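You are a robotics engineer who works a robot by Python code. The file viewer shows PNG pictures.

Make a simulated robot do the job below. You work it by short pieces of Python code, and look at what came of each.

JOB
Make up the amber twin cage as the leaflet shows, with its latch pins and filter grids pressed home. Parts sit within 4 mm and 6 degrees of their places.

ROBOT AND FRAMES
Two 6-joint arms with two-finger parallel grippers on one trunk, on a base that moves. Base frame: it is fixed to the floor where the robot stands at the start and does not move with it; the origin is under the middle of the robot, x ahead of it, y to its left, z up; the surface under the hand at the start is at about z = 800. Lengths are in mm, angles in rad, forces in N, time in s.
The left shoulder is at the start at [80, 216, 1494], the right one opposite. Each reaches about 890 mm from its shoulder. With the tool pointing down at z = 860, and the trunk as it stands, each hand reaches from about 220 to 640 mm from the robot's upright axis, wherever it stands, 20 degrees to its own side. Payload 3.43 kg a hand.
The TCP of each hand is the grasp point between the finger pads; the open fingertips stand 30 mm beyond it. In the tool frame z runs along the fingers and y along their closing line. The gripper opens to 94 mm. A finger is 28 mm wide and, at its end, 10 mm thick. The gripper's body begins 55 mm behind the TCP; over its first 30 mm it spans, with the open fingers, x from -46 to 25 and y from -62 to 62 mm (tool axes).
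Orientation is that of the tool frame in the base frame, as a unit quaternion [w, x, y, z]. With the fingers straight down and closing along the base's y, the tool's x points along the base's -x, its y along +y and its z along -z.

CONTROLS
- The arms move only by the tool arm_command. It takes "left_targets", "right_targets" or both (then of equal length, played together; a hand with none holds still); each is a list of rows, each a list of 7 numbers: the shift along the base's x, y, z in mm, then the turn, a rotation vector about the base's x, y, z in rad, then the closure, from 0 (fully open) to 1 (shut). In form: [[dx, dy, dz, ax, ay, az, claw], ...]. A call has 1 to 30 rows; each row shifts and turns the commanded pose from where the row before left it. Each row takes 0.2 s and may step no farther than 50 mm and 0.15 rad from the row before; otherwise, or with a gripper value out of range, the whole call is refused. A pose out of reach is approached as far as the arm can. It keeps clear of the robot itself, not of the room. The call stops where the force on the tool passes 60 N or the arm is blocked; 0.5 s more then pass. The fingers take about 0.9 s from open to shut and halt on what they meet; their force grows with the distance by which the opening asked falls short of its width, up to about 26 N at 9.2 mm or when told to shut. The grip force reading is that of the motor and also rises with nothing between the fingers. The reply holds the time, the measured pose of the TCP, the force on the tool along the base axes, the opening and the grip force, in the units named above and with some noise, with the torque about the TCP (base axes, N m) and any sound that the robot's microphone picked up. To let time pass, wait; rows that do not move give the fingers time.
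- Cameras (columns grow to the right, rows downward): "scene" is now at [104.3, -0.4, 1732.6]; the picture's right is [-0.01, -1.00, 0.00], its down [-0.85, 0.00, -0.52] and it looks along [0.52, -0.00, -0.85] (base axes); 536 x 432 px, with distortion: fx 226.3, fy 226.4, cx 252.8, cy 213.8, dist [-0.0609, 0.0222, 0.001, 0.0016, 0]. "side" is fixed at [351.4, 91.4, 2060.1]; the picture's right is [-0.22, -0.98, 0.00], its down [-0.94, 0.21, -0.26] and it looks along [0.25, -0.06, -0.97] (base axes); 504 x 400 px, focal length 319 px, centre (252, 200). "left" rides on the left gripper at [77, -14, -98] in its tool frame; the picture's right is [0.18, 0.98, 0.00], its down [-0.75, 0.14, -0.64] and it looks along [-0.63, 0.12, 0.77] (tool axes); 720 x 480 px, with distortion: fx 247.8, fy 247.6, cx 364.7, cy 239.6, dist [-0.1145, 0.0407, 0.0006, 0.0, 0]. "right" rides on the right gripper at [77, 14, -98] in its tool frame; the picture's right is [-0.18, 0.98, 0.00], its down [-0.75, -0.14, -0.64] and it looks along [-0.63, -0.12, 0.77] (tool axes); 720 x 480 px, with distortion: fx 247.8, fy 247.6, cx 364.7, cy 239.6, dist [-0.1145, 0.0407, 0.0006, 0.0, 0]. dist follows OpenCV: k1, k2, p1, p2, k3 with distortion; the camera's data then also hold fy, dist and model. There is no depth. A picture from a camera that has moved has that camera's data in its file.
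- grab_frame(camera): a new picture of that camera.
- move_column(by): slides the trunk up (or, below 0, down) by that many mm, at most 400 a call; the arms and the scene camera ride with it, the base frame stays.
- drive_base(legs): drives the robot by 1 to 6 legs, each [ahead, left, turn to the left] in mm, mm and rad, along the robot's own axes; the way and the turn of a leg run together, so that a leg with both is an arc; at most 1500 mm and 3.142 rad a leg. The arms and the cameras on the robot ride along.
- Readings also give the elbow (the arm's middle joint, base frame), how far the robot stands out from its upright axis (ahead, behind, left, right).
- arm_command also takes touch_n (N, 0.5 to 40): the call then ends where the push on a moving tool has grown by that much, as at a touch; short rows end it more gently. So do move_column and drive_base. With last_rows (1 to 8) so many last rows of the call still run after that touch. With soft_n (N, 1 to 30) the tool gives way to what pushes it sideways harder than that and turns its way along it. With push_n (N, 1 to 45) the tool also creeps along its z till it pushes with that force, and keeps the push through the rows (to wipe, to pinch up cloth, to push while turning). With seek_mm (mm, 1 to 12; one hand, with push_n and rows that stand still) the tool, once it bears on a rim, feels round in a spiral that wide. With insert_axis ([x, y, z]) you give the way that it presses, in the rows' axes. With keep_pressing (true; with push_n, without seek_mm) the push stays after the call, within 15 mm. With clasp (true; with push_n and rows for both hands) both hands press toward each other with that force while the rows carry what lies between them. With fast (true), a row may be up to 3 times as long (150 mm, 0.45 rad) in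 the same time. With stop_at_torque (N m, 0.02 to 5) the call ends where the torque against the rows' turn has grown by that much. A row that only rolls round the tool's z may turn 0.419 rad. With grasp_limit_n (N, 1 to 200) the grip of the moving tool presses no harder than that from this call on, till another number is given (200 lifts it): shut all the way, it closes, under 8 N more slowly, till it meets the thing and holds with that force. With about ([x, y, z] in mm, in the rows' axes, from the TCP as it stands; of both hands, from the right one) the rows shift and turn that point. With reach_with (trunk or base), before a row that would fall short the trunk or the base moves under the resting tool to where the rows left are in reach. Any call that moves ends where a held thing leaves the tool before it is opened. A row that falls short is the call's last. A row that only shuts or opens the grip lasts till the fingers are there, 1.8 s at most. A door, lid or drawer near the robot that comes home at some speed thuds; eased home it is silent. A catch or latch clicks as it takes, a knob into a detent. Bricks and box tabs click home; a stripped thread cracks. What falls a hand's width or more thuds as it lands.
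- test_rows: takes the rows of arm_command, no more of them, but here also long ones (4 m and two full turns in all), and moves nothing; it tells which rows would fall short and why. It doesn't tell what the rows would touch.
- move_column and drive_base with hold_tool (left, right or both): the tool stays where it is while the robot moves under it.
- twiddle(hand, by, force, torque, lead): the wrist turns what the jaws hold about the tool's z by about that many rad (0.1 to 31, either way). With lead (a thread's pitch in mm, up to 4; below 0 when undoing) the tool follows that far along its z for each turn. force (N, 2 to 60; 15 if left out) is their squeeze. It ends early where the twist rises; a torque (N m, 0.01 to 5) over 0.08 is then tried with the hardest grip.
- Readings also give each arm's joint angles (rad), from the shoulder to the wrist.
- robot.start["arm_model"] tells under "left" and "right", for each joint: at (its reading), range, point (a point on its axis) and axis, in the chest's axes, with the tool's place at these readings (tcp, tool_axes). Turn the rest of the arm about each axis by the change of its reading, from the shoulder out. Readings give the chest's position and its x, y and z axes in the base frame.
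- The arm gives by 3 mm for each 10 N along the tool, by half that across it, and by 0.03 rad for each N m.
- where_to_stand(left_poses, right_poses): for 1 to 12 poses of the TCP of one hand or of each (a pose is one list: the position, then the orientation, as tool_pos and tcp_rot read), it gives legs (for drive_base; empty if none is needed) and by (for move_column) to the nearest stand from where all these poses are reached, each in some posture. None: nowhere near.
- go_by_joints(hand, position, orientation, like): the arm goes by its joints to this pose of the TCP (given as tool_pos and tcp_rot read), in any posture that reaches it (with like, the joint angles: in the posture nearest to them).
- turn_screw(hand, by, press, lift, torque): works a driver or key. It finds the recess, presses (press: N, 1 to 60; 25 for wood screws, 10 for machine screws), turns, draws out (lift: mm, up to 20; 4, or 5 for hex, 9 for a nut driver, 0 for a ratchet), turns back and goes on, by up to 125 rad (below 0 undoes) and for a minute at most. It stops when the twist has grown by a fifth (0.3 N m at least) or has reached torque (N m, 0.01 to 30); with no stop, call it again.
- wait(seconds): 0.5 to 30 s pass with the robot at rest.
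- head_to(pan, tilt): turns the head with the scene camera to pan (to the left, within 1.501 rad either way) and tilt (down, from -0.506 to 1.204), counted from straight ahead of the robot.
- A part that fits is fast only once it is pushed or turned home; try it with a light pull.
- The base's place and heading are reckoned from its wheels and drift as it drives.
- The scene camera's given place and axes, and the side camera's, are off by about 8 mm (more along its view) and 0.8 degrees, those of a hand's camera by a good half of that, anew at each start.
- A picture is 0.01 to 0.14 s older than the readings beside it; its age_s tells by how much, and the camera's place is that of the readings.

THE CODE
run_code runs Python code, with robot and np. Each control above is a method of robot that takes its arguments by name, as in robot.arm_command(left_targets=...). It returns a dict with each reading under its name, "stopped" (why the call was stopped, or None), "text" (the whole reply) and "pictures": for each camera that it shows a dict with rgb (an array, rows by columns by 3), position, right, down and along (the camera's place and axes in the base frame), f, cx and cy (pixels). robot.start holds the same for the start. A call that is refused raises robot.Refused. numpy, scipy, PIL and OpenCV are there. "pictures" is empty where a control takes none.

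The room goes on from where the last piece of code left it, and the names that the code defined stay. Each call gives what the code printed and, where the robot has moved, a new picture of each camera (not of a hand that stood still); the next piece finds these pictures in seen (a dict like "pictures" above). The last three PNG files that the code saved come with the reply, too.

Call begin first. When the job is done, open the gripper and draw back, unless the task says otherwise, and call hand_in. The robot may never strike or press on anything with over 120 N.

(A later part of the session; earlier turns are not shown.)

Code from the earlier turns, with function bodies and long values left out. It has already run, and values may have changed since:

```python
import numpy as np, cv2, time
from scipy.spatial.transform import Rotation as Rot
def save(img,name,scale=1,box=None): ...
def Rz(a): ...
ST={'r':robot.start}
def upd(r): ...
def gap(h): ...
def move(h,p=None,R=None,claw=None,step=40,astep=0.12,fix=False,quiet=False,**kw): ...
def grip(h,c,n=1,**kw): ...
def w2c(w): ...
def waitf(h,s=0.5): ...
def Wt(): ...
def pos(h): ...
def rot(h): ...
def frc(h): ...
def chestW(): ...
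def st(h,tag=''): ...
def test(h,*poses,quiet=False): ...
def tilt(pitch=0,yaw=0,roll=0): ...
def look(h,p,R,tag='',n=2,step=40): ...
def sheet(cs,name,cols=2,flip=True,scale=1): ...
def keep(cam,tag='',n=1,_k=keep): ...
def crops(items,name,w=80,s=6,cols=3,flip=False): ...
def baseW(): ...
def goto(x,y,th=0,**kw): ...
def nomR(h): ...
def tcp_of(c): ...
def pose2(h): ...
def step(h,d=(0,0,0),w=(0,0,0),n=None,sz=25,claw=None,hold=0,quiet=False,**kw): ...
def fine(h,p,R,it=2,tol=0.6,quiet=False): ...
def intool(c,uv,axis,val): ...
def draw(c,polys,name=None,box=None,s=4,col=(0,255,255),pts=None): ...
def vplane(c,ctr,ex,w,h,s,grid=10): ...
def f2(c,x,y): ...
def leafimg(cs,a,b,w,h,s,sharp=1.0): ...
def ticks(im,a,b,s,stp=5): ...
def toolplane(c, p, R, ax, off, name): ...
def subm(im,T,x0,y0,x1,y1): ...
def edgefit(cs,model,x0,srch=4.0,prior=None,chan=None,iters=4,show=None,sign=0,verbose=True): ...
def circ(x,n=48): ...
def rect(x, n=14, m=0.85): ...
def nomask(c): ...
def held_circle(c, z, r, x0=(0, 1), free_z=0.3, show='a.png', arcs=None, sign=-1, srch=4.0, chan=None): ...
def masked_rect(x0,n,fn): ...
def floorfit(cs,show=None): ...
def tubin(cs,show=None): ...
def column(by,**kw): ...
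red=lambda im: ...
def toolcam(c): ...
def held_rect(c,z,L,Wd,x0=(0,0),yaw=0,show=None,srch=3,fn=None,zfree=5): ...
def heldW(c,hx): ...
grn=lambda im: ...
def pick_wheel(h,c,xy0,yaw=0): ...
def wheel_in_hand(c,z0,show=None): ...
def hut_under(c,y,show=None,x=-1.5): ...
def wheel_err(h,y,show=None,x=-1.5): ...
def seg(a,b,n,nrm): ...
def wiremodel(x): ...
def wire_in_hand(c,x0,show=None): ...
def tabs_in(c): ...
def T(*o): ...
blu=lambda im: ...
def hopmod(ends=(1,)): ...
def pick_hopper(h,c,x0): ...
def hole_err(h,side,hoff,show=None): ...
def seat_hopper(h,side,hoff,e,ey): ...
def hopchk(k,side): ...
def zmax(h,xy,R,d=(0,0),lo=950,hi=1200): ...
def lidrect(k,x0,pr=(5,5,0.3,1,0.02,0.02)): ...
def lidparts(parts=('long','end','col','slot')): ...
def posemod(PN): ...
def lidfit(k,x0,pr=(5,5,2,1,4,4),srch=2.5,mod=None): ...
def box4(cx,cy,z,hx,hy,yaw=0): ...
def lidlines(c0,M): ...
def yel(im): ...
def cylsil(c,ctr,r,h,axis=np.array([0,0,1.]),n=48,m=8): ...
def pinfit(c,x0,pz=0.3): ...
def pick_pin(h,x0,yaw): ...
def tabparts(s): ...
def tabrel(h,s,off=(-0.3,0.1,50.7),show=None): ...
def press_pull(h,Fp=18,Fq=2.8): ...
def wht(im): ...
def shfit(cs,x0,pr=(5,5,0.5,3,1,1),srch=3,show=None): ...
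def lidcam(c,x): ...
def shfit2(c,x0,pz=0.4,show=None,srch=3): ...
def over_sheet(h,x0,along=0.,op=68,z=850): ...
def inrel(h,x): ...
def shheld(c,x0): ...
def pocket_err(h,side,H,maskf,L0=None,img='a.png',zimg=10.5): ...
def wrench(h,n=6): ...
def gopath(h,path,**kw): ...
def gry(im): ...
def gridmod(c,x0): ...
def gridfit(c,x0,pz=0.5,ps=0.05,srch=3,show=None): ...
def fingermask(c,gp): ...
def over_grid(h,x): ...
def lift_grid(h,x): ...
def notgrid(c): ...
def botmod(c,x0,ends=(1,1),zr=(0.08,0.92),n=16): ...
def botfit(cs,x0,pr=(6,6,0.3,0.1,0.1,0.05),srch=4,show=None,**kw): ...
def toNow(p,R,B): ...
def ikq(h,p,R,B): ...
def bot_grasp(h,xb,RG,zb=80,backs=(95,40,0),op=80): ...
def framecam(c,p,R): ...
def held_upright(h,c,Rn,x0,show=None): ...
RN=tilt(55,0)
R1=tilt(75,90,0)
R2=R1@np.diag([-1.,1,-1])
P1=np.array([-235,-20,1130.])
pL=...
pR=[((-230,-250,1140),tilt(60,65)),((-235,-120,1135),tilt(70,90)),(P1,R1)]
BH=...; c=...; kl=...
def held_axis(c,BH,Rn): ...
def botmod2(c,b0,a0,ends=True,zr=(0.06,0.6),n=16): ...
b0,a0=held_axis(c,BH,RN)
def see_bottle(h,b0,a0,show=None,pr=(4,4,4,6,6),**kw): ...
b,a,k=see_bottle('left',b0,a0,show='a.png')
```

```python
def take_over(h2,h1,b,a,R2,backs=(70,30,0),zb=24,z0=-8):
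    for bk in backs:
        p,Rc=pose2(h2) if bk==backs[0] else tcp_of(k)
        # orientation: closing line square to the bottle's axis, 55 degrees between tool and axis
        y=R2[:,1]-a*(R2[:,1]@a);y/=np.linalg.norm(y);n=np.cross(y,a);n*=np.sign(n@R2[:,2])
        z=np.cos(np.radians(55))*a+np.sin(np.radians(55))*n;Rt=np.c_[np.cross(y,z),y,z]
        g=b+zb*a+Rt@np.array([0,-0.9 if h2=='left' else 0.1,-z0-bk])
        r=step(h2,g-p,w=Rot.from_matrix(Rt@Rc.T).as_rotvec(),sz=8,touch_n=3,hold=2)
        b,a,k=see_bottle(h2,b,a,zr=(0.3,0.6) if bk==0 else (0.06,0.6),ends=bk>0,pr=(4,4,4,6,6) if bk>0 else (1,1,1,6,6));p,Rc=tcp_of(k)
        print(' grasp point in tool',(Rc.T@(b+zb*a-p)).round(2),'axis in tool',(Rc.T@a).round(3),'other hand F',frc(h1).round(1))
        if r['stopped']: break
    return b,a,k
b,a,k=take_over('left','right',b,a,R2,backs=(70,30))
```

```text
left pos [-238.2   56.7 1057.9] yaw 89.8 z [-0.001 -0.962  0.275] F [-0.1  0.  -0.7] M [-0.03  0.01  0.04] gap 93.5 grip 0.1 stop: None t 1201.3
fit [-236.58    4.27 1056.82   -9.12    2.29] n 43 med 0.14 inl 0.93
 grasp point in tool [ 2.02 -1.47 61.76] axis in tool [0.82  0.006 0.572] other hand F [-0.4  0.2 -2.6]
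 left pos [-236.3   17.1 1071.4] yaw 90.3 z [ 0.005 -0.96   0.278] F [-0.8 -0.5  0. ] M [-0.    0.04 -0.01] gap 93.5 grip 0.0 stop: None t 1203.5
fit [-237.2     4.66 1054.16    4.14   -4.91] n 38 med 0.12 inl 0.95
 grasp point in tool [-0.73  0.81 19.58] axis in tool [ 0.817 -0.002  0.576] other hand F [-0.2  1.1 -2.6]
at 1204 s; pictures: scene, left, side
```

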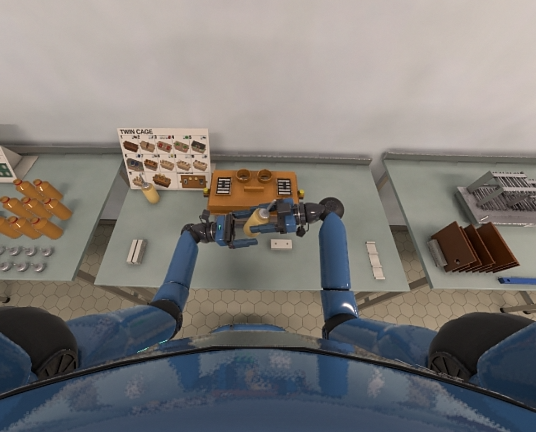

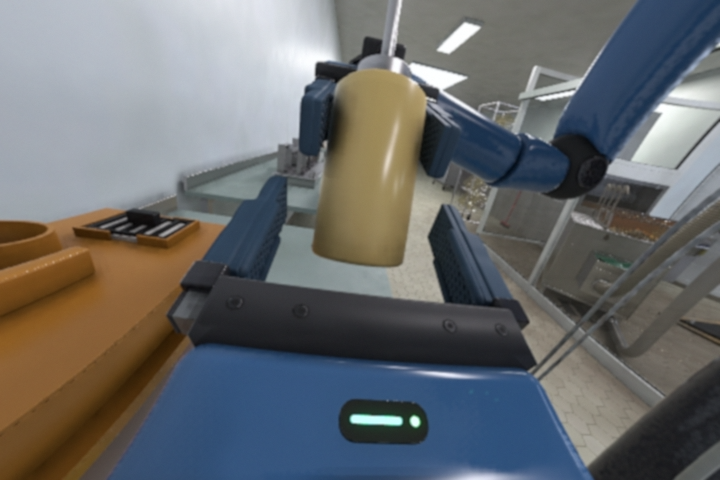

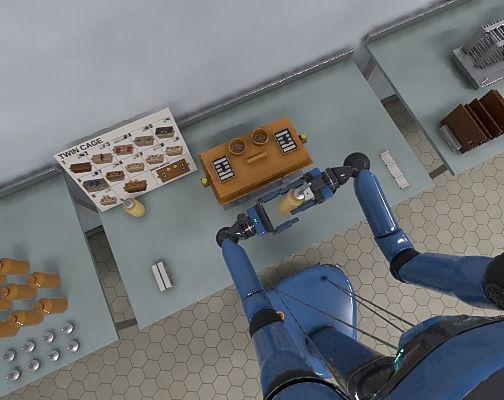

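```python
def botmod2(c,b0,a0,ends=True,zr=(0.06,0.6),n=16,top=False):
    u=np.cross(a0,[1.,0.2,0.1]);u/=np.linalg.norm(u);w=np.cross(a0,u)
    def ax(x): return Rot.from_rotvec((x[3]*u+x[4]*w)/1000).apply(a0)
    def mod(x):
        a=ax(x);b=np.array(x[:3]);r=27.4
        v=c['position']-b;h=v@a;v=v-a*h;d=np.linalg.norm(v);v/=d;t=np.cross(a,v);ca=r/d;sa=np.sqrt(1-ca*ca)
        zs=np.linspace(*zr,n)[:,None]*100*a;P=[];N=[]
        for s in(1,-1):
            nn=ca*v+s*sa*t;P.append(b+r*nn+zs);N.append(np.tile(nn,(n,1)))
        ang=np.linspace(-1.0,1.0,14);D=np.cos(ang)[:,None]*v+np.sin(ang)[:,None]*t
        if ends:
            D1=D*(1 if h>0 else -1);P.append(b+(r-0.8)*D1+0.6*a);N.append(D1*0.3-a)
        if top: P.append(b+(r-1.0)*D+99*a);N.append(D*0.5+a)
        return np.vstack(P),np.vstack(N)
    return mod,ax
p,Rc=tcp_of(k);t=Rc.T@(b+24*a-p)
step('left',Rc@(t-[0,0.9,-8]),sz=6,touch_n=3,hold=2)
b,a,k=see_bottle('left',b,a,show='a.png',zr=(0.1,0.55),ends=False,top=True);p,Rc=tcp_of(k)
print(' grasp point in tool',(Rc.T@(b+24*a-p)).round(2),'axis in tool',(Rc.T@a).round(3),frc('right'))
c=keep('right','botheld',3);sheet([c,k],'b.png',cols=2,flip=False)
```

```text
left pos [-236.4  -10.9 1078.7] yaw 90.2 z [ 0.003 -0.961  0.277] F [-0.2 -0.1 -0.5] M [0. 0. 0.] gap 93.5 grip 0.1 stop: None t 1205.9
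fit [-235.8     6.56 1055.69   -6.41   -0.19] n 34 med 0.17 inl 0.85
 grasp point in tool [  1.06   0.97 -10.24] axis in tool [0.816 0.003 0.578] [-0.387 -0.316 -2.9  ]
at 1206 s; pictures: scene, left, side, a.png, b.png
```

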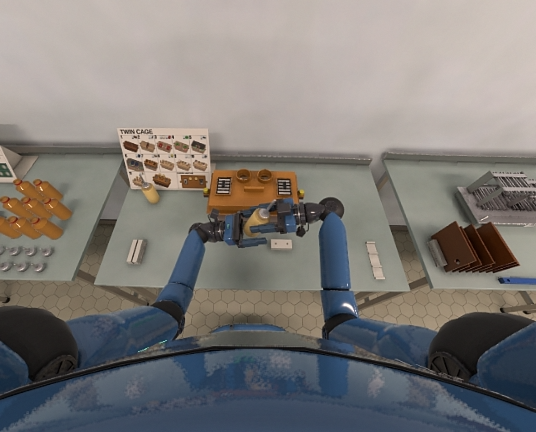

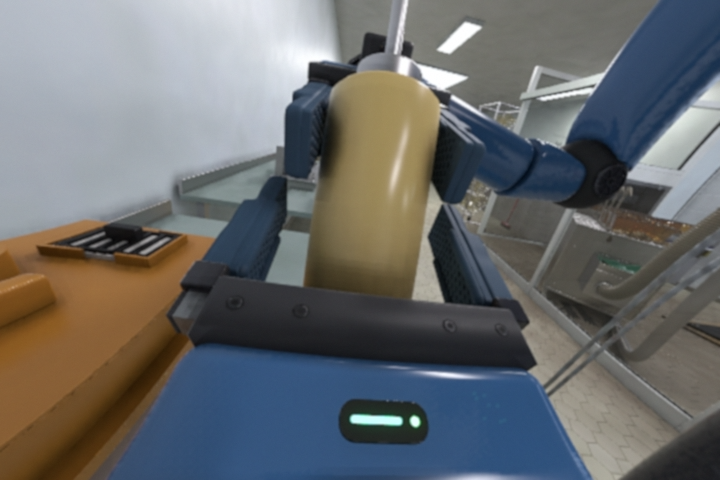

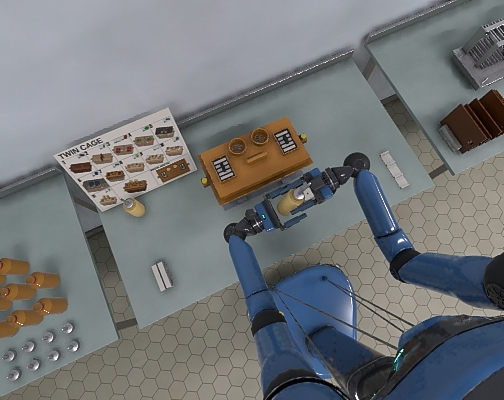

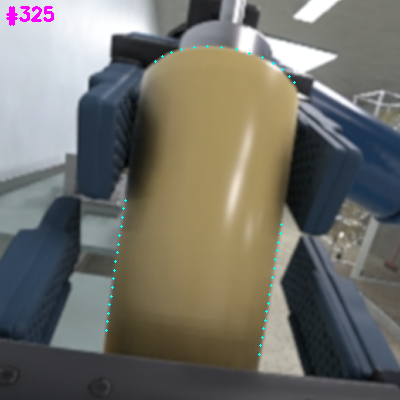

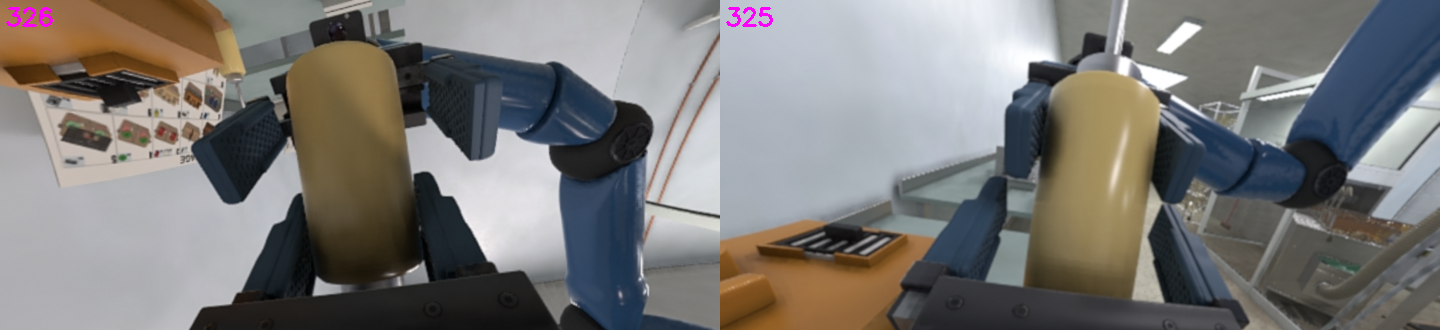

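```python
grip('left',w2c(66));st('right')
grip('left',1.0,grasp_limit_n=200);waitf('left');st('right')
c=keep('right','botheld',2);k=keep('left','botheld',2);sheet([c,k],'b.png',cols=2,flip=False)
```

```text
grip left pos [-236.9  -11.  1078.3] yaw 90.2 z [ 0.003 -0.961  0.277] F [ 0.4 -0.7  0.2] M [ 0.01 -0.    0.02] gap 66.1 grip 0.0 stop: None t 1206.7
 right pos [-235.7  -20.4 1129.2] yaw 90.1 z [-0.003  0.964 -0.264] F [-0.3 -0.8 -2.1] M [-0.01 -0.01  0.03] gap 58.3 grip 26.2 stop: None t 1206.7
grip left pos [-236.8  -11.  1078.4] yaw 90.3 z [ 0.006 -0.96   0.279] F [ 1.4 -0.5  1.9] M [-0.01 -0.01  0.  ] gap 58.7 grip 26.0 stop: None t 1207.9
wait left pos [-236.8  -11.  1078.5] yaw 90.3 z [ 0.006 -0.96   0.279] F [ 1.7 -0.   1.7] M [0.01 0.01 0.  ] gap 58.7 grip 25.7 stop: None t 1208.4
 right pos [-236.1  -20.3 1128.8] yaw 90.3 z [-0.006  0.965 -0.261] F [-2.3 -0.2 -3.7] M [-0.05  0.1   0.  ] gap 58.3 grip 26.0 stop: None t 1208.4
at 1208 s; pictures: scene, left, side, b.png
```

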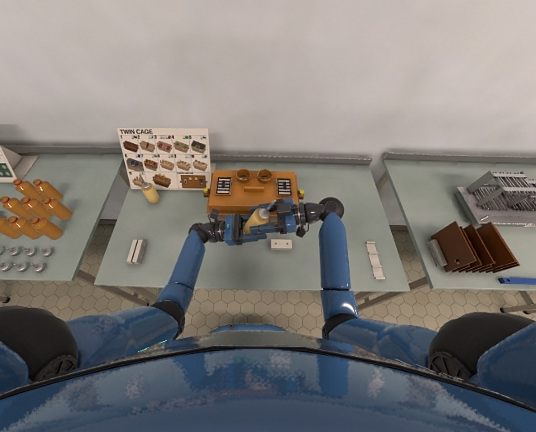

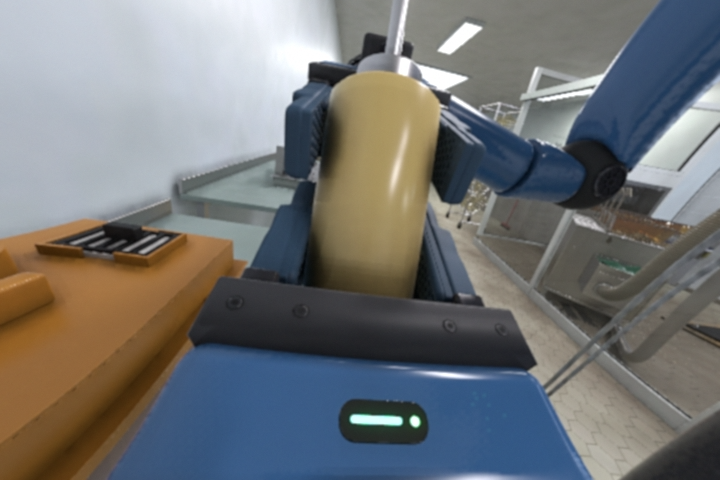

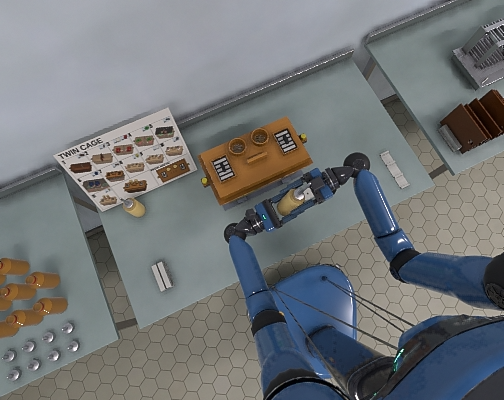

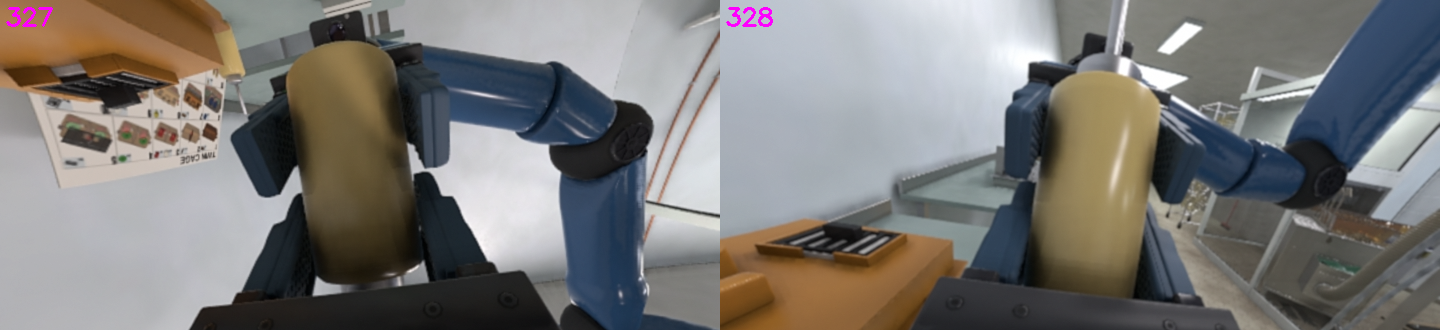

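```python
grip('right',w2c(84));waitf('left')
step('right',-60*rot('right')[:,2],sz=10,touch_n=4)
step('right',-130*rot('right')[:,2],sz=30);waitf('left')
def held_bot(h,H=None,show=None):
    """bottle (base point, axis) in the tool frame, from the holding hand's own camera"""
    k=keep(h,'botheld',3);p,R=tcp_of(k);d=framecam(fingermask(k,gap(h)-3),p,R)
    b0,a0=H if H is not None else (np.array([0,0.9 if h=='left' else 0,-9.])-24*np.array([0.819,0,0.574]),np.array([0.819,0,0.574]))
    mod,ax=botmod2(d,b0,a0,ends=False,top=True,zr=(0.45,0.94),n=20)
    x=edgefit([d],mod,[*b0,0,0],prior=[3,3,3,30,30],srch=3,chan=yel,sign=-1,show=show);b,a=x[:3],ax(x)
    print(' held: z_b 24 at',(b+24*a).round(2),'shoulder at',(b+100*a).round(2),'angle',round(np.degrees(np.arctan2(a[0],a[2])),2),'side',round(a[1]*1000,1));return (b,a),k
HB,k=held_bot('left',show='a.png')
```

```text
grip right pos [-235.4  -20.4 1129.4] yaw 90.3 z [-0.007  0.967 -0.254] F [0.8 0.1 0. ] M [ 0.02 -0.   -0.03] gap 84.1 grip 0.1 stop: None t 1209.4
wait left pos [-236.3  -10.9 1078.1] yaw 90.3 z [ 0.005 -0.961  0.276] F [0.1 0.1 0.3] M [-0.03 -0.01  0.  ] gap 58.7 grip 25.8 stop: None t 1209.9
 right pos [-236.8  -76.2 1144.3] yaw 90.1 z [-0.003  0.967 -0.254] F [-0.2  0.7  0.3] M [-0.01 -0.01  0.04] gap 84.1 grip 0.1 stop: None t 1212.8
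 right pos [-235.3 -167.5 1170.3] yaw 89.6 z [ 0.006  0.967 -0.255] F [-0.2 -0.6  0. ] M [-0.01  0.04 -0.03] gap 84.1 grip 0.2 stop: None t 1214.2
   >> right hand out of reach, approached as far as the arm can: row 4 (row 4: joint 5 at its end (1 is at the shoulder); short by 10.0 mm and 0.0 rad)
wait left pos [-236.8  -10.9 1078.2] yaw 90.3 z [ 0.005 -0.961  0.276] F [ 0.8 -0.1  0.8] M [-0.02 -0.03  0.02] gap 58.7 grip 26.2 stop: None t 1214.7
fit [-19.02   0.95 -24.33   2.08  -0.66] n 44 med 0.14 inl 0.89
 held: z_b 24 at [  0.66   0.96 -10.6 ] shoulder at [63.    0.97 32.89] angle 55.1 side 0.2
at 1215 s; pictures: scene, right, side, a.png
```

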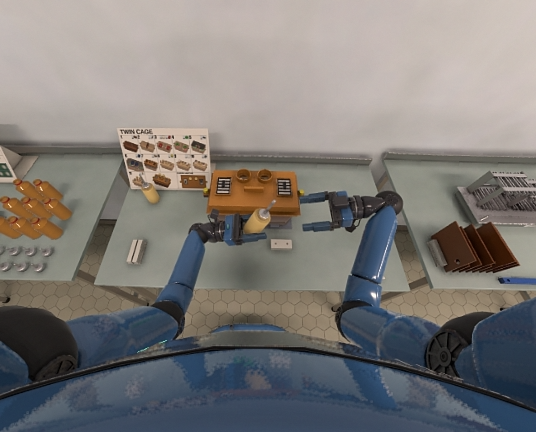

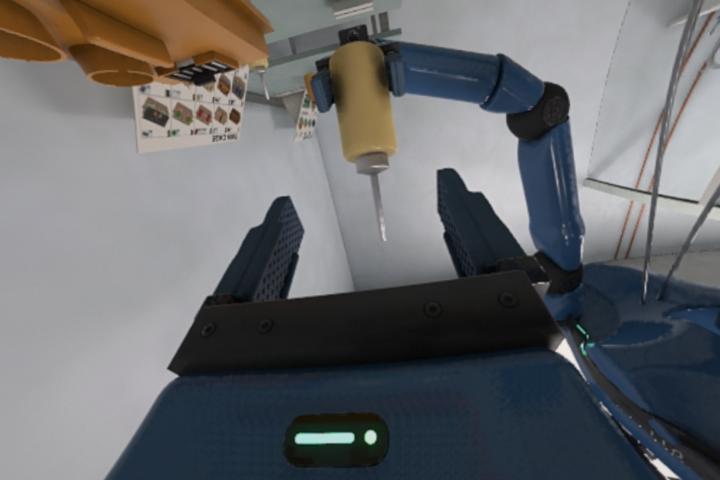

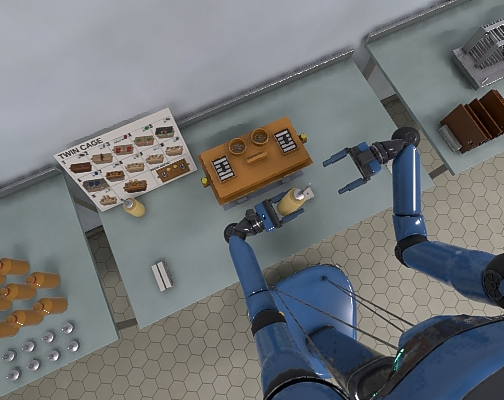

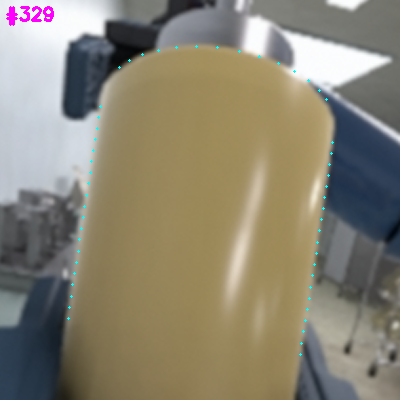

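```python
import inspect
print(baseW(), chestW())
for h in ('left','right'):
    print(h,pos(h).round(1),np.round(rot(h),3).tolist(),gap(h),frc(h))
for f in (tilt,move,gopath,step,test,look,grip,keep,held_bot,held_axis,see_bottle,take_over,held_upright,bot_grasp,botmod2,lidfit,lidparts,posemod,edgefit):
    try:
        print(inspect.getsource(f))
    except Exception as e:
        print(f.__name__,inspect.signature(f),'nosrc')
print(HB)
```

```text
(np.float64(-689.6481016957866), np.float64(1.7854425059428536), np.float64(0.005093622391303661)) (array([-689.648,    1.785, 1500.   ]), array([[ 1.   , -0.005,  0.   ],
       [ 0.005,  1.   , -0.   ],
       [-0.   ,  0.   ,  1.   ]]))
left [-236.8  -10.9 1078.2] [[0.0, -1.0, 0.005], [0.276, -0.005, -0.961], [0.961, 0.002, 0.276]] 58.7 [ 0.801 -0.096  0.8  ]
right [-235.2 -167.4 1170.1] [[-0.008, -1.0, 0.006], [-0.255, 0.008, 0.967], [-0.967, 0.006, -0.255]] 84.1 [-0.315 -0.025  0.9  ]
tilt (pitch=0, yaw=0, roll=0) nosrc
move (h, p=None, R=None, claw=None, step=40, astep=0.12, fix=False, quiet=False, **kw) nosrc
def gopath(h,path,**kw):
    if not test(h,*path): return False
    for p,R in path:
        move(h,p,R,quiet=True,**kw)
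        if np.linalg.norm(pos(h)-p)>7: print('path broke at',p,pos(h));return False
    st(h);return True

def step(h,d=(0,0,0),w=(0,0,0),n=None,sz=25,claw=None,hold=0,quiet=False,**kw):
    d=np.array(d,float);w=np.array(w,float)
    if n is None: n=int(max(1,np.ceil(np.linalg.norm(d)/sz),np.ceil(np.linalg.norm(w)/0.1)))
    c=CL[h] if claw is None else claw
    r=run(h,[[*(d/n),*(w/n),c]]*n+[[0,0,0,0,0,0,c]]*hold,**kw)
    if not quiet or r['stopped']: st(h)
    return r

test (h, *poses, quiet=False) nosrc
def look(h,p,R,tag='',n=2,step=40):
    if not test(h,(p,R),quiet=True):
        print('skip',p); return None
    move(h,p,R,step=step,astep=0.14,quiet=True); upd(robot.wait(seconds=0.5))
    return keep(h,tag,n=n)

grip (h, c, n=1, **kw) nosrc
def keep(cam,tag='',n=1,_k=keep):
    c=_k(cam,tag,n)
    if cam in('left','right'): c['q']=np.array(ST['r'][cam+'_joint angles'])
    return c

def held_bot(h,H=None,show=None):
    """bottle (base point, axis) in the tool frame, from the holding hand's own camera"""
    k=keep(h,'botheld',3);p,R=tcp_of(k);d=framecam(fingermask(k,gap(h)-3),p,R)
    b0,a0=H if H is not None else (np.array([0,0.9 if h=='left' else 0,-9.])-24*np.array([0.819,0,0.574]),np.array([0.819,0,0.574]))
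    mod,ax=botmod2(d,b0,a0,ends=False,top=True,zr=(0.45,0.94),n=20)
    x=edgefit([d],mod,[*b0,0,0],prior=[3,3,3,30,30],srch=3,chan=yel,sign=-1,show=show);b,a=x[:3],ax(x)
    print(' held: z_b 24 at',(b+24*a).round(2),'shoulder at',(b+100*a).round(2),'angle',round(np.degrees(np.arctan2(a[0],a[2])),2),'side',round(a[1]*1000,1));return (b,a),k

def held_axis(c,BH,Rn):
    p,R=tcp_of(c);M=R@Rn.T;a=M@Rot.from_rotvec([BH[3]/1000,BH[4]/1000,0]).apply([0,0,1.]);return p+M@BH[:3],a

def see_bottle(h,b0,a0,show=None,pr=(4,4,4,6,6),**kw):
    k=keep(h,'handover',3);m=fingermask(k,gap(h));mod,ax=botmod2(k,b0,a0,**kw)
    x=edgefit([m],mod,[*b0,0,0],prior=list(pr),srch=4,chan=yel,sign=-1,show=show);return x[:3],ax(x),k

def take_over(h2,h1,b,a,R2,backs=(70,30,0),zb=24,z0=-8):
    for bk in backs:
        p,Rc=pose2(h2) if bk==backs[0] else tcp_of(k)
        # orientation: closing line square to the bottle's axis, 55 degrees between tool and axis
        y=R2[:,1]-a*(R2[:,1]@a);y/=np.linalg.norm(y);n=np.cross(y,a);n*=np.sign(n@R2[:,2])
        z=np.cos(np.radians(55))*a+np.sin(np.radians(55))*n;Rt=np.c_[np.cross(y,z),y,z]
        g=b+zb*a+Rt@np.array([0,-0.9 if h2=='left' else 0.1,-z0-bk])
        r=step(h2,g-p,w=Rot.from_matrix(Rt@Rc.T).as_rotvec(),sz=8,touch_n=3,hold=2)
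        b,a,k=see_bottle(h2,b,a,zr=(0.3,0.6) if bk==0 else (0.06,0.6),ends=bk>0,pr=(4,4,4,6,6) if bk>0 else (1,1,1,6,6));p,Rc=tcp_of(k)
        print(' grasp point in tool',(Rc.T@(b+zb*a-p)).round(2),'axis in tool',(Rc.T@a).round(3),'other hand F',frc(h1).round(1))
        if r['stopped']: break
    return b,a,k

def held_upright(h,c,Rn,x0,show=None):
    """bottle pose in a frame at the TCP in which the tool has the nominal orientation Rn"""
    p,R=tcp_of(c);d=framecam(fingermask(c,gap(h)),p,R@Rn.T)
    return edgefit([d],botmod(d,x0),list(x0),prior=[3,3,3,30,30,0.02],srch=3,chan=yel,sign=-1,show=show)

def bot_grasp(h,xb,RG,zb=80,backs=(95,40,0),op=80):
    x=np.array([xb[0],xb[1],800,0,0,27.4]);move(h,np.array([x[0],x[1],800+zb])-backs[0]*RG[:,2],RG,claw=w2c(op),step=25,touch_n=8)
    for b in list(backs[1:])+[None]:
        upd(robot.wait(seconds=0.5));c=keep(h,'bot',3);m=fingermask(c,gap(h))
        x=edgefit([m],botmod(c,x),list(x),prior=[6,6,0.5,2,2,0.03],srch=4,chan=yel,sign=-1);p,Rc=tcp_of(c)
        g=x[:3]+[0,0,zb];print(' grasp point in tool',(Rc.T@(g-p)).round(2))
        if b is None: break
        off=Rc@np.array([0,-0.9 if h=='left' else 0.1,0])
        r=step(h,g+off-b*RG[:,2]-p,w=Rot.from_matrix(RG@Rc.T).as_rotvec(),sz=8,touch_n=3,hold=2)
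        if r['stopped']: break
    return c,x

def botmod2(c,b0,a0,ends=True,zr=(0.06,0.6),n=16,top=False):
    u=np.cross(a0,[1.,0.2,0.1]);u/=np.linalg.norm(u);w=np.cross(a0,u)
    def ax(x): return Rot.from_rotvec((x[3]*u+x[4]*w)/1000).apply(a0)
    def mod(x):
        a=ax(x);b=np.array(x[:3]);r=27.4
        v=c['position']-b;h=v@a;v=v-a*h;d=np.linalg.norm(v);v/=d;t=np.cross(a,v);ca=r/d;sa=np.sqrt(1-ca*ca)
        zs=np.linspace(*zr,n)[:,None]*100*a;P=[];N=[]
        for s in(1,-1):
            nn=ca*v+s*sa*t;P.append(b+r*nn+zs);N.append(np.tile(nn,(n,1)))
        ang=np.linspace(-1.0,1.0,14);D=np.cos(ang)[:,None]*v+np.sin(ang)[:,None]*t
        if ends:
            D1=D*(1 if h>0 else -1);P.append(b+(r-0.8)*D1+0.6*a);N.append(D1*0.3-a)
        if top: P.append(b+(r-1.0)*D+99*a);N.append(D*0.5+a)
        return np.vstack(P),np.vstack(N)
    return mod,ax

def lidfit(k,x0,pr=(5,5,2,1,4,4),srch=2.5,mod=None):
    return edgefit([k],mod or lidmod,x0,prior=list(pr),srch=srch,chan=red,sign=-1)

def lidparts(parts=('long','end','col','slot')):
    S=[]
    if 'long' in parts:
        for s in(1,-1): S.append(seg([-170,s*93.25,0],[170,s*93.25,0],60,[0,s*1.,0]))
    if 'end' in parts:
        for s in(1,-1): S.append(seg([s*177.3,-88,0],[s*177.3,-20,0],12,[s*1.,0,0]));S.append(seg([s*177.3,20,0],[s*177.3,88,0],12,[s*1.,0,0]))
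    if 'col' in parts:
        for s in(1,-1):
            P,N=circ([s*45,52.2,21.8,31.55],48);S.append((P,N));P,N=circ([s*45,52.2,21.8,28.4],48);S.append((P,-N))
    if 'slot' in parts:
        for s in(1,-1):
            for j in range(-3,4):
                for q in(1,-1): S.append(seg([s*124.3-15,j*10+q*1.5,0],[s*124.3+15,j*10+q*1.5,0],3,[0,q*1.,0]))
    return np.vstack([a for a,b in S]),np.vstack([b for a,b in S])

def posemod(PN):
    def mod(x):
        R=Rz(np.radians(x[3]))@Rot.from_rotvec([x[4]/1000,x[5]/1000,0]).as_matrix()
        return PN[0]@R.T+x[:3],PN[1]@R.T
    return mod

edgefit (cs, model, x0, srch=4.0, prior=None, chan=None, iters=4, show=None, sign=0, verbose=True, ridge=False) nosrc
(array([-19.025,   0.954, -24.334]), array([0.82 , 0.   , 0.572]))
at 1215 s; pictures: none, as the robot has not moved
```

```python
ok=gopath('right',[(np.array([-230,-250,1160.]),tilt(62,65)),(np.array([-200,-330,1150.]),tilt(50,45))],touch_n=None) if False else gopath('right',[(np.array([-230,-250,1160.]),tilt(62,65)),(np.array([-200,-330,1150.]),tilt(50,45))])
print(ok)
HB,k=held_bot('left',HB,'hb.png')
print(ST['r']['left_joint angles'])
print(test('left',(np.array([-237,0,1130.]),tilt(105,-90,-180)),(np.array([-237,20,1150.]),tilt(100,-90,-120)),(np.array([-237,20,1170.]),tilt(95,-90,-60)),(np.array([-237,20,1190.]),tilt(90,-90,0)),(np.array([-200,20,1200.]),tilt(70,-50,0)),(np.array([-150,0,1200.]),tilt(55,-10,0))))
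```

```text
right 4 rows: every row is in reach
 right pos [-201.4 -330.4 1151.1] yaw 45.2 z [ 0.54   0.543 -0.644] F [-0.4  0.6 -0.3] M [0.05 0.04 0.  ] gap 84.1 grip 0.0 stop: None t 1217.6
True
fit [-18.77   1.37 -25.   -10.36  -2.35] n 44 med 0.14 inl 0.95
 held: z_b 24 at [  0.79   1.23 -11.09] shoulder at [62.75  0.78 32.93] angle 54.6 side -5.9
[-0.091, 0.117, 0.0, 1.171, 1.866, -1.566, 1.276]
left 14 rows: every row is in reach
True
at 1218 s; pictures: scene, right, side, hb.png
```

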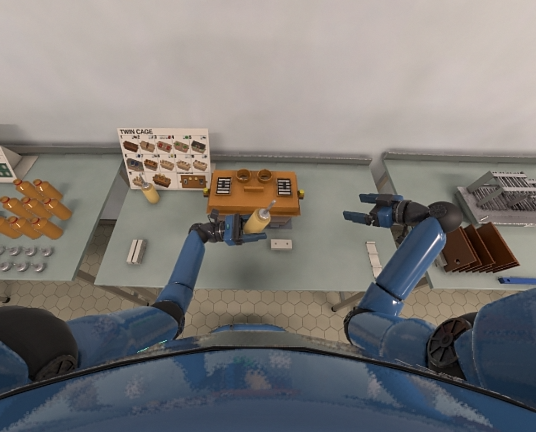

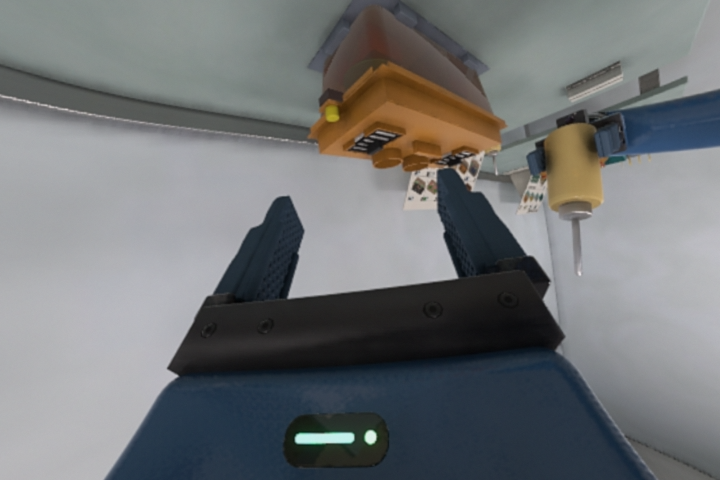

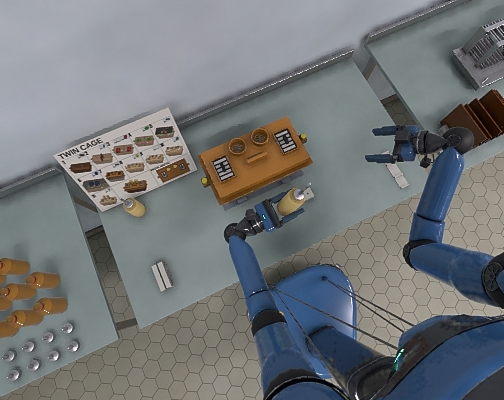

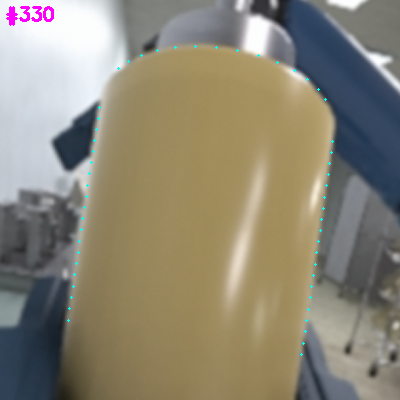

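```python
path=[(np.array([-237,0,1130.]),tilt(105,-90,-180)),(np.array([-237,20,1150.]),tilt(100,-90,-120)),(np.array([-237,20,1170.]),tilt(95,-90,-60)),(np.array([-237,20,1190.]),tilt(90,-90,0)),(np.array([-200,20,1200.]),tilt(70,-50,0)),(np.array([-150,0,1200.]),tilt(55,-10,0))]
for p,R in path: print((p+R@(HB[0]+187*HB[1])).round(0))
print(gopath('left',path,astep=0.08,step=25))
HB,k=held_bot('left',HB,'hb.png')
```

```text
[-237.  -46. 1281.]
[-353.  -51. 1230.]
[-353.  -69. 1110.]
[-237.  -63. 1056.]
[-179.   -5. 1046.]
[-158.    2. 1043.]
left 14 rows: every row is in reach
 left pos [-148.8    0.  1200.1] yaw -10.2 z [ 0.804 -0.146 -0.576] F [ 0.9  0.8 -2.2] M [ 0.01 -0.05 -0.03] gap 58.7 grip 25.7 stop: None t 1233.5
True
fit [-18.35   1.19 -24.84  -6.37   3.64] n 41 med 0.06 inl 0.95
 held: z_b 24 at [  1.12   1.07 -10.8 ] shoulder at [62.75  0.69 33.68] angle 54.18 side -5.0
at 1234 s; pictures: scene, left, side, hb.png
```

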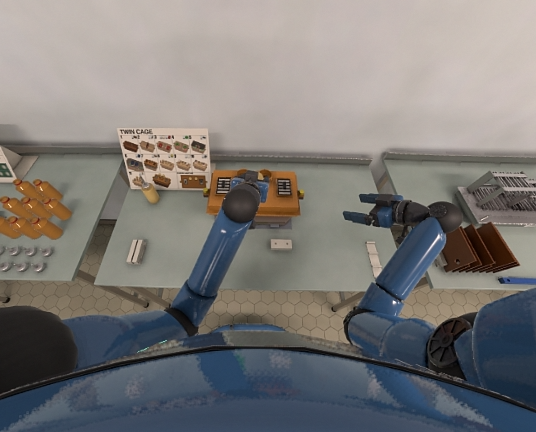

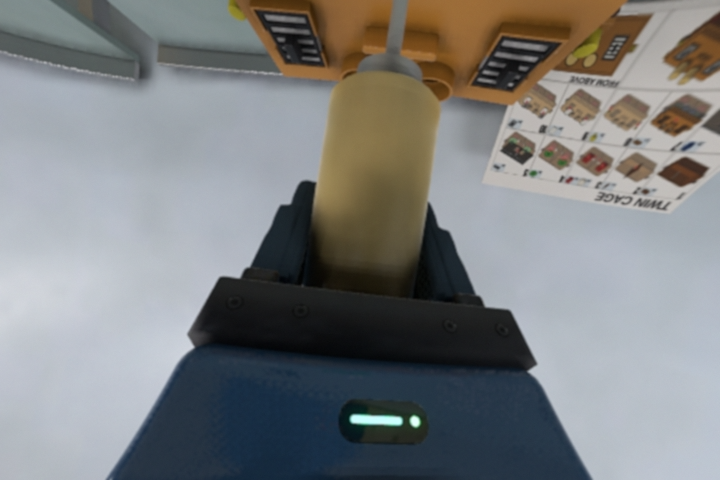

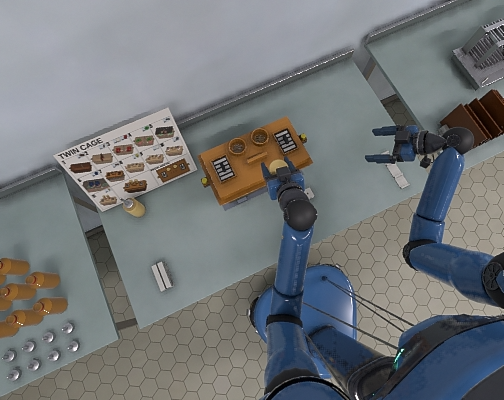

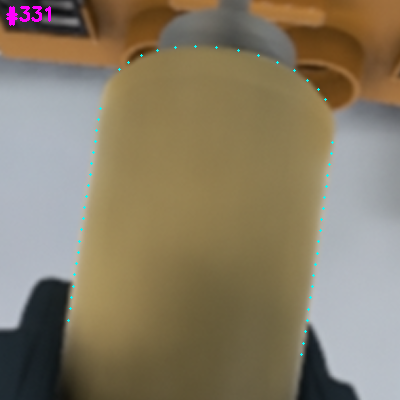

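```python
gopath('left',[(np.array([-170,0,1250.]),tilt(54.3,-10))],step=25)
goto(-570,0,0.0)
column(-50,touch_n=20)
print(baseW(),chestW()[0],pos('left'),pos('right'))
RB=tilt(54.3,-10)
print(test('left',(np.array([59,-46,1200.]),RB),(np.array([59,-46,1060.]),RB),(np.array([-10,-35,1120.]),RB)))
for p,R in [((51,-170,1040),tilt(75,80)),((40,-170,1060),tilt(70,75)),((30,-170,1080),tilt(60,70)),((20,-200,1060),tilt(70,65))]:
    print(p,test('right',(np.array(p,float),R)))
```

```text
left 1 rows: every row is in reach
 left pos [-171.6    1.1 1248.8] yaw -10.3 z [ 0.799 -0.147 -0.583] F [ 0.   0.1 -2.5] M [-0.02 -0.03 -0.01] gap 58.7 grip 25.7 stop: None t 1234.5
drive stop: None [-567.306   -1.776    0.009]
column -50 None chest z 1453.2 L [ -51.    0. 1200.] R [ -82. -330. 1102.]
(np.float64(-568.5456315927216), np.float64(-0.5408710877582621), np.float64(0.008901343133573379)) [-568.546   -0.541 1453.2  ] [ -51.291    0.449 1199.6  ] [ -82.244 -329.917 1101.8  ]
left 3 rows: every row is in reach
True
right 2 rows: every row is in reach
(51, -170, 1040) True
right 2 rows: every row is in reach
(40, -170, 1060) True
right 2 rows: every row is in reach
(30, -170, 1080) True
right 2 rows: every row is in reach
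(20, -200, 1060) True
at 1240 s; pictures: scene, right, left, side
```

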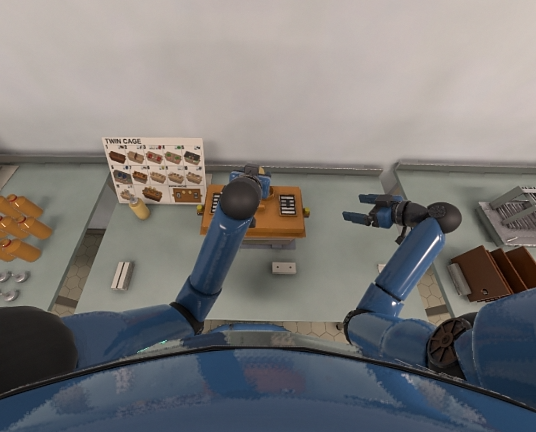

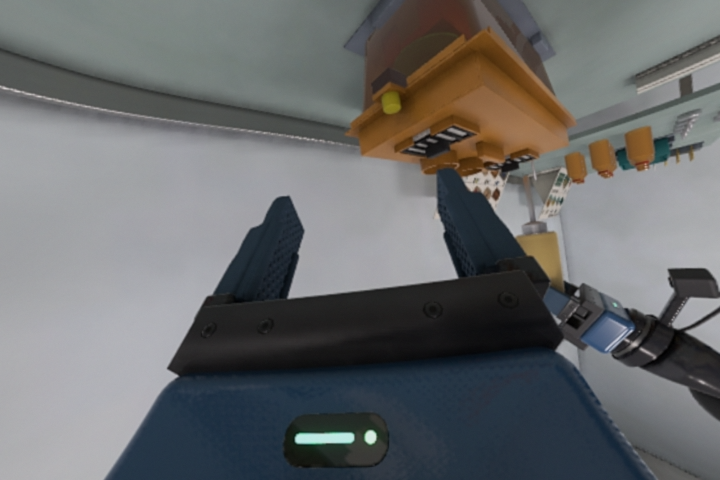

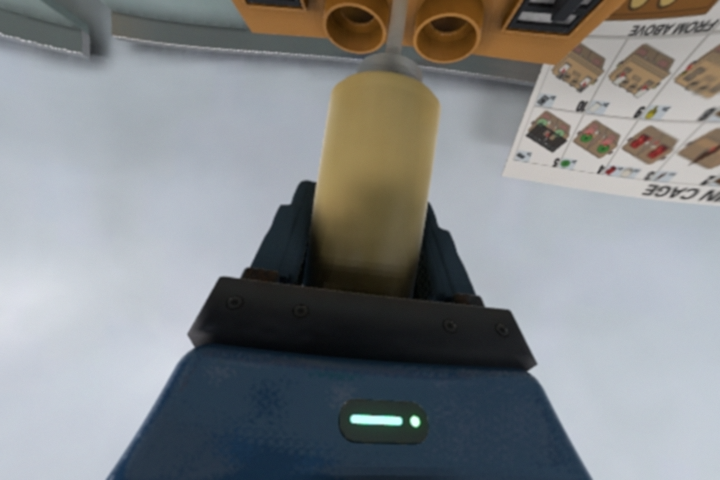

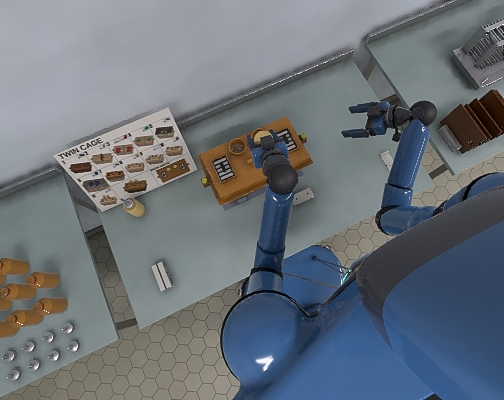

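```python
gopath('left',[(np.array([0,-38,1200.]),RB)],step=25)
upd(robot.wait(seconds=0.5));k=keep('left','col',3)
colmod=posemod(lidparts(('long','end','col')))
def colfit(k,x0=[-1.2,-0.3,980.6,-90,0,0],pr=(5,5,2,1,4,4),srch=4,show=None,m=None):
    x=edgefit([m or k],colmod,list(x0),prior=list(pr),srch=srch,chan=red,sign=-1,show=show)
    R=Rz(np.radians(x[3]))@Rot.from_rotvec([x[4]/1000,x[5]/1000,0]).as_matrix()
    C=[x[:3]+R@np.array([s*45,52.2,21.8]) for s in(1,-1)]
    print(' collars R',C[0].round(2),'L',C[1].round(2));return x,C
x,C=colfit(k,show='cf.png',srch=5)
gopath('right',[(np.array([0,-260,1100.]),tilt(45,65)),(np.array([30,-185,1070.]),tilt(42,80))],step=30)
```

```text
left 1 rows: every row is in reach
 left pos [   1.1  -39.  1199.2] yaw -10.0 z [ 0.801 -0.142 -0.582] F [-0.   0.2 -2.8] M [ 0.02 -0.01  0.02] gap 58.7 grip 25.7 stop: None t 1241.4
fit [ -0.64   0.47 981.57 -90.08  -4.57  -0.64] n 61 med 0.13 inl 0.97
 collars R [  51.6   -44.59 1003.16] L [  51.72   45.41 1003.1 ]
right 2 rows: every row is in reach
 right pos [  28.9 -185.9 1071.2] yaw 79.8 z [ 0.119  0.655 -0.746] F [ 0.6 -0.5 -0.8] M [ 0.02 -0.03 -0.01] gap 84.1 grip 0.1 stop: None t 1244.5
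at 1245 s; pictures: scene, right, left, side, cf.png
```

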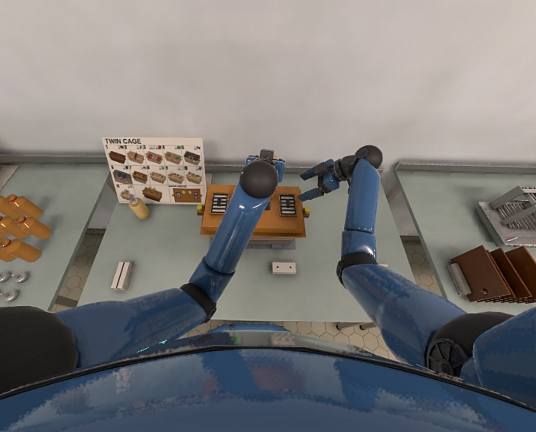

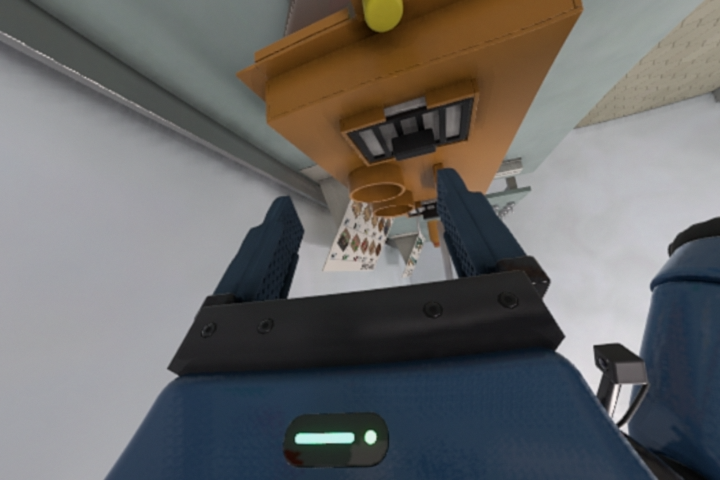

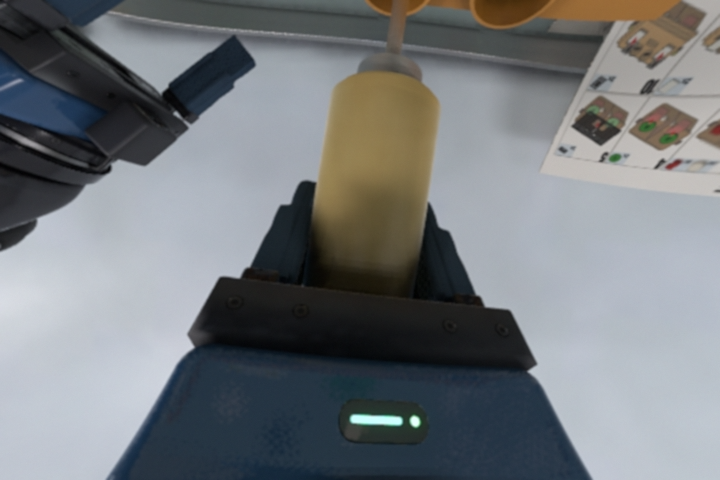

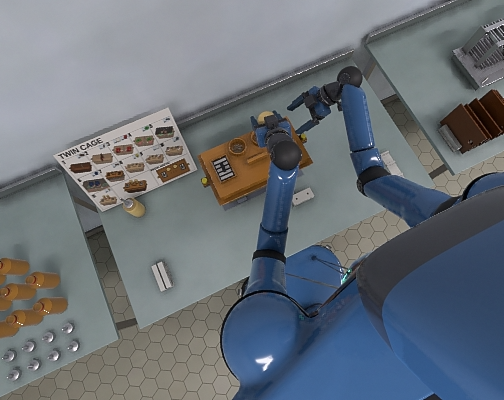

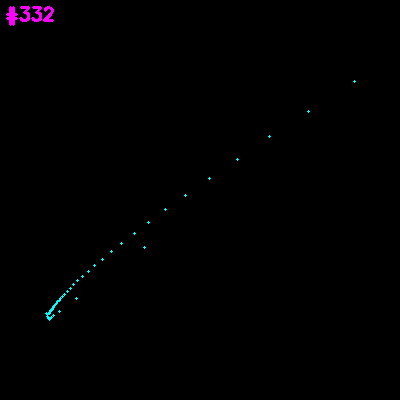

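```python
def bot_pose(h,H,c=None):
    p,R=pose2(h) if c is None else tcp_of(c)
    return p+R@H[0],R@H[1]
def aim(h,H,tgt,Rnom,sz=10,c=None,**kw):
    """put the bottle's shoulder at tgt with axis straight down"""
    p,R=pose2(h) if c is None else tcp_of(c)
    a=Rnom@H[1];w=np.cross(a,[0,0,-1.]);Rt=Rot.from_rotvec(w).as_matrix()@Rnom
    pt=np.array(tgt,float)-Rt@(H[0]+100*H[1])
    return step(h,pt-p,w=Rot.from_matrix(Rt@R.T).as_rotvec(),sz=sz,hold=2,**kw)
r=aim('left',HB,[51.3,-45,1125],RB,sz=20)
r=aim('left',HB,[51.3,-45,1092],RB,touch_n=3)
kl=keep('left','col',3);kr=keep('right','col',3)
b,a=bot_pose('left',HB,kl);print(b+100*a,b+187*a,a)
x,C=colfit(kr,show='cf.png',m=fingermask(kr,gap('right')))
```

```text
left pos [  60.2  -47.9 1195.6] yaw -9.9 z [ 0.798 -0.14  -0.586] F [ 0.4 -0.7 -2.1] M [-0.   -0.02  0.01] gap 58.7 grip 26.4 stop: None t 1246.0
 left pos [  61.6  -46.2 1161.5] yaw -9.9 z [ 0.8   -0.133 -0.585] F [ 0.2 -0.  -2.6] M [ 0.02 -0.04  0.  ] gap 58.7 grip 25.8 stop: None t 1247.8
[  52.379  -44.301 1091.09 ] [  52.426  -43.979 1004.08 ] [ 0.001  0.004 -1.   ]
fit [ -1.17  -2.78 979.42 -90.36  10.42   0.51] n 149 med 0.18 inl 0.85
 collars R [  50.52  -48.11 1001.74] L [  51.08   41.89 1001.79]
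at 1248 s; pictures: scene, left, side, cf.png
```

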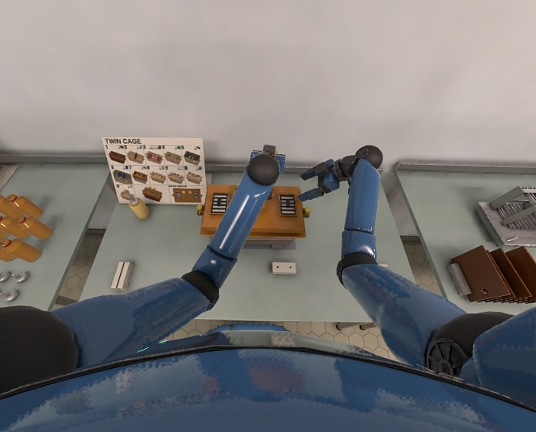

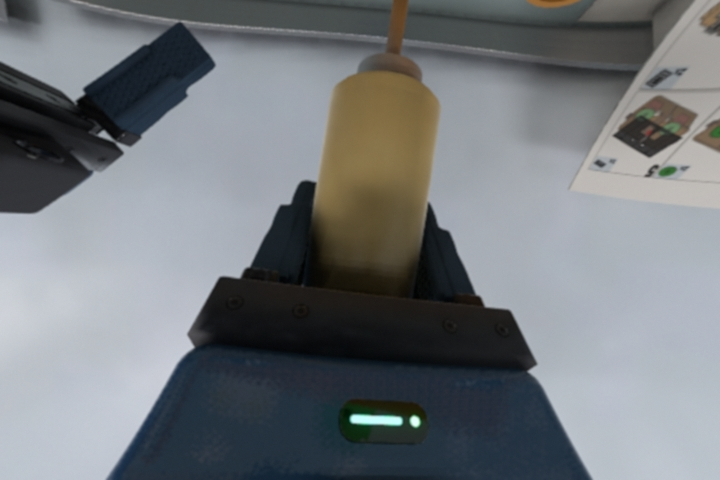

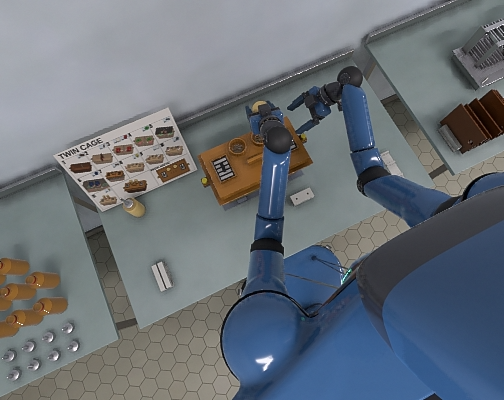

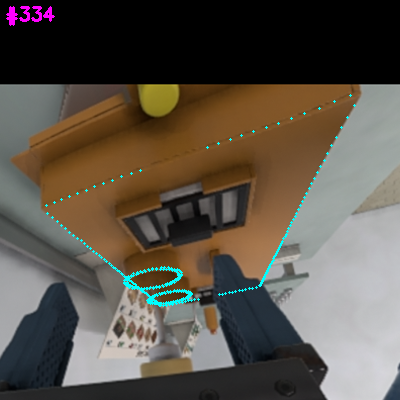

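```python
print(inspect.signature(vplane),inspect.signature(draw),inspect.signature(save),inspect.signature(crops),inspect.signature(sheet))
im=vplane(kr,np.array([51,-45,1040.]),np.array([1.,0,0]),160,160,5,10)
print(type(im))
save(im,'v.png') if not isinstance(im,type(None)) else None
```

```text
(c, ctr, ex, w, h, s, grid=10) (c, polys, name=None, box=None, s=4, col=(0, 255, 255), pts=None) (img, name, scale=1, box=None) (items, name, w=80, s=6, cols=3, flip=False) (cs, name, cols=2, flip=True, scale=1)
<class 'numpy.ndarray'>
at 1248 s; pictures: v.png
```

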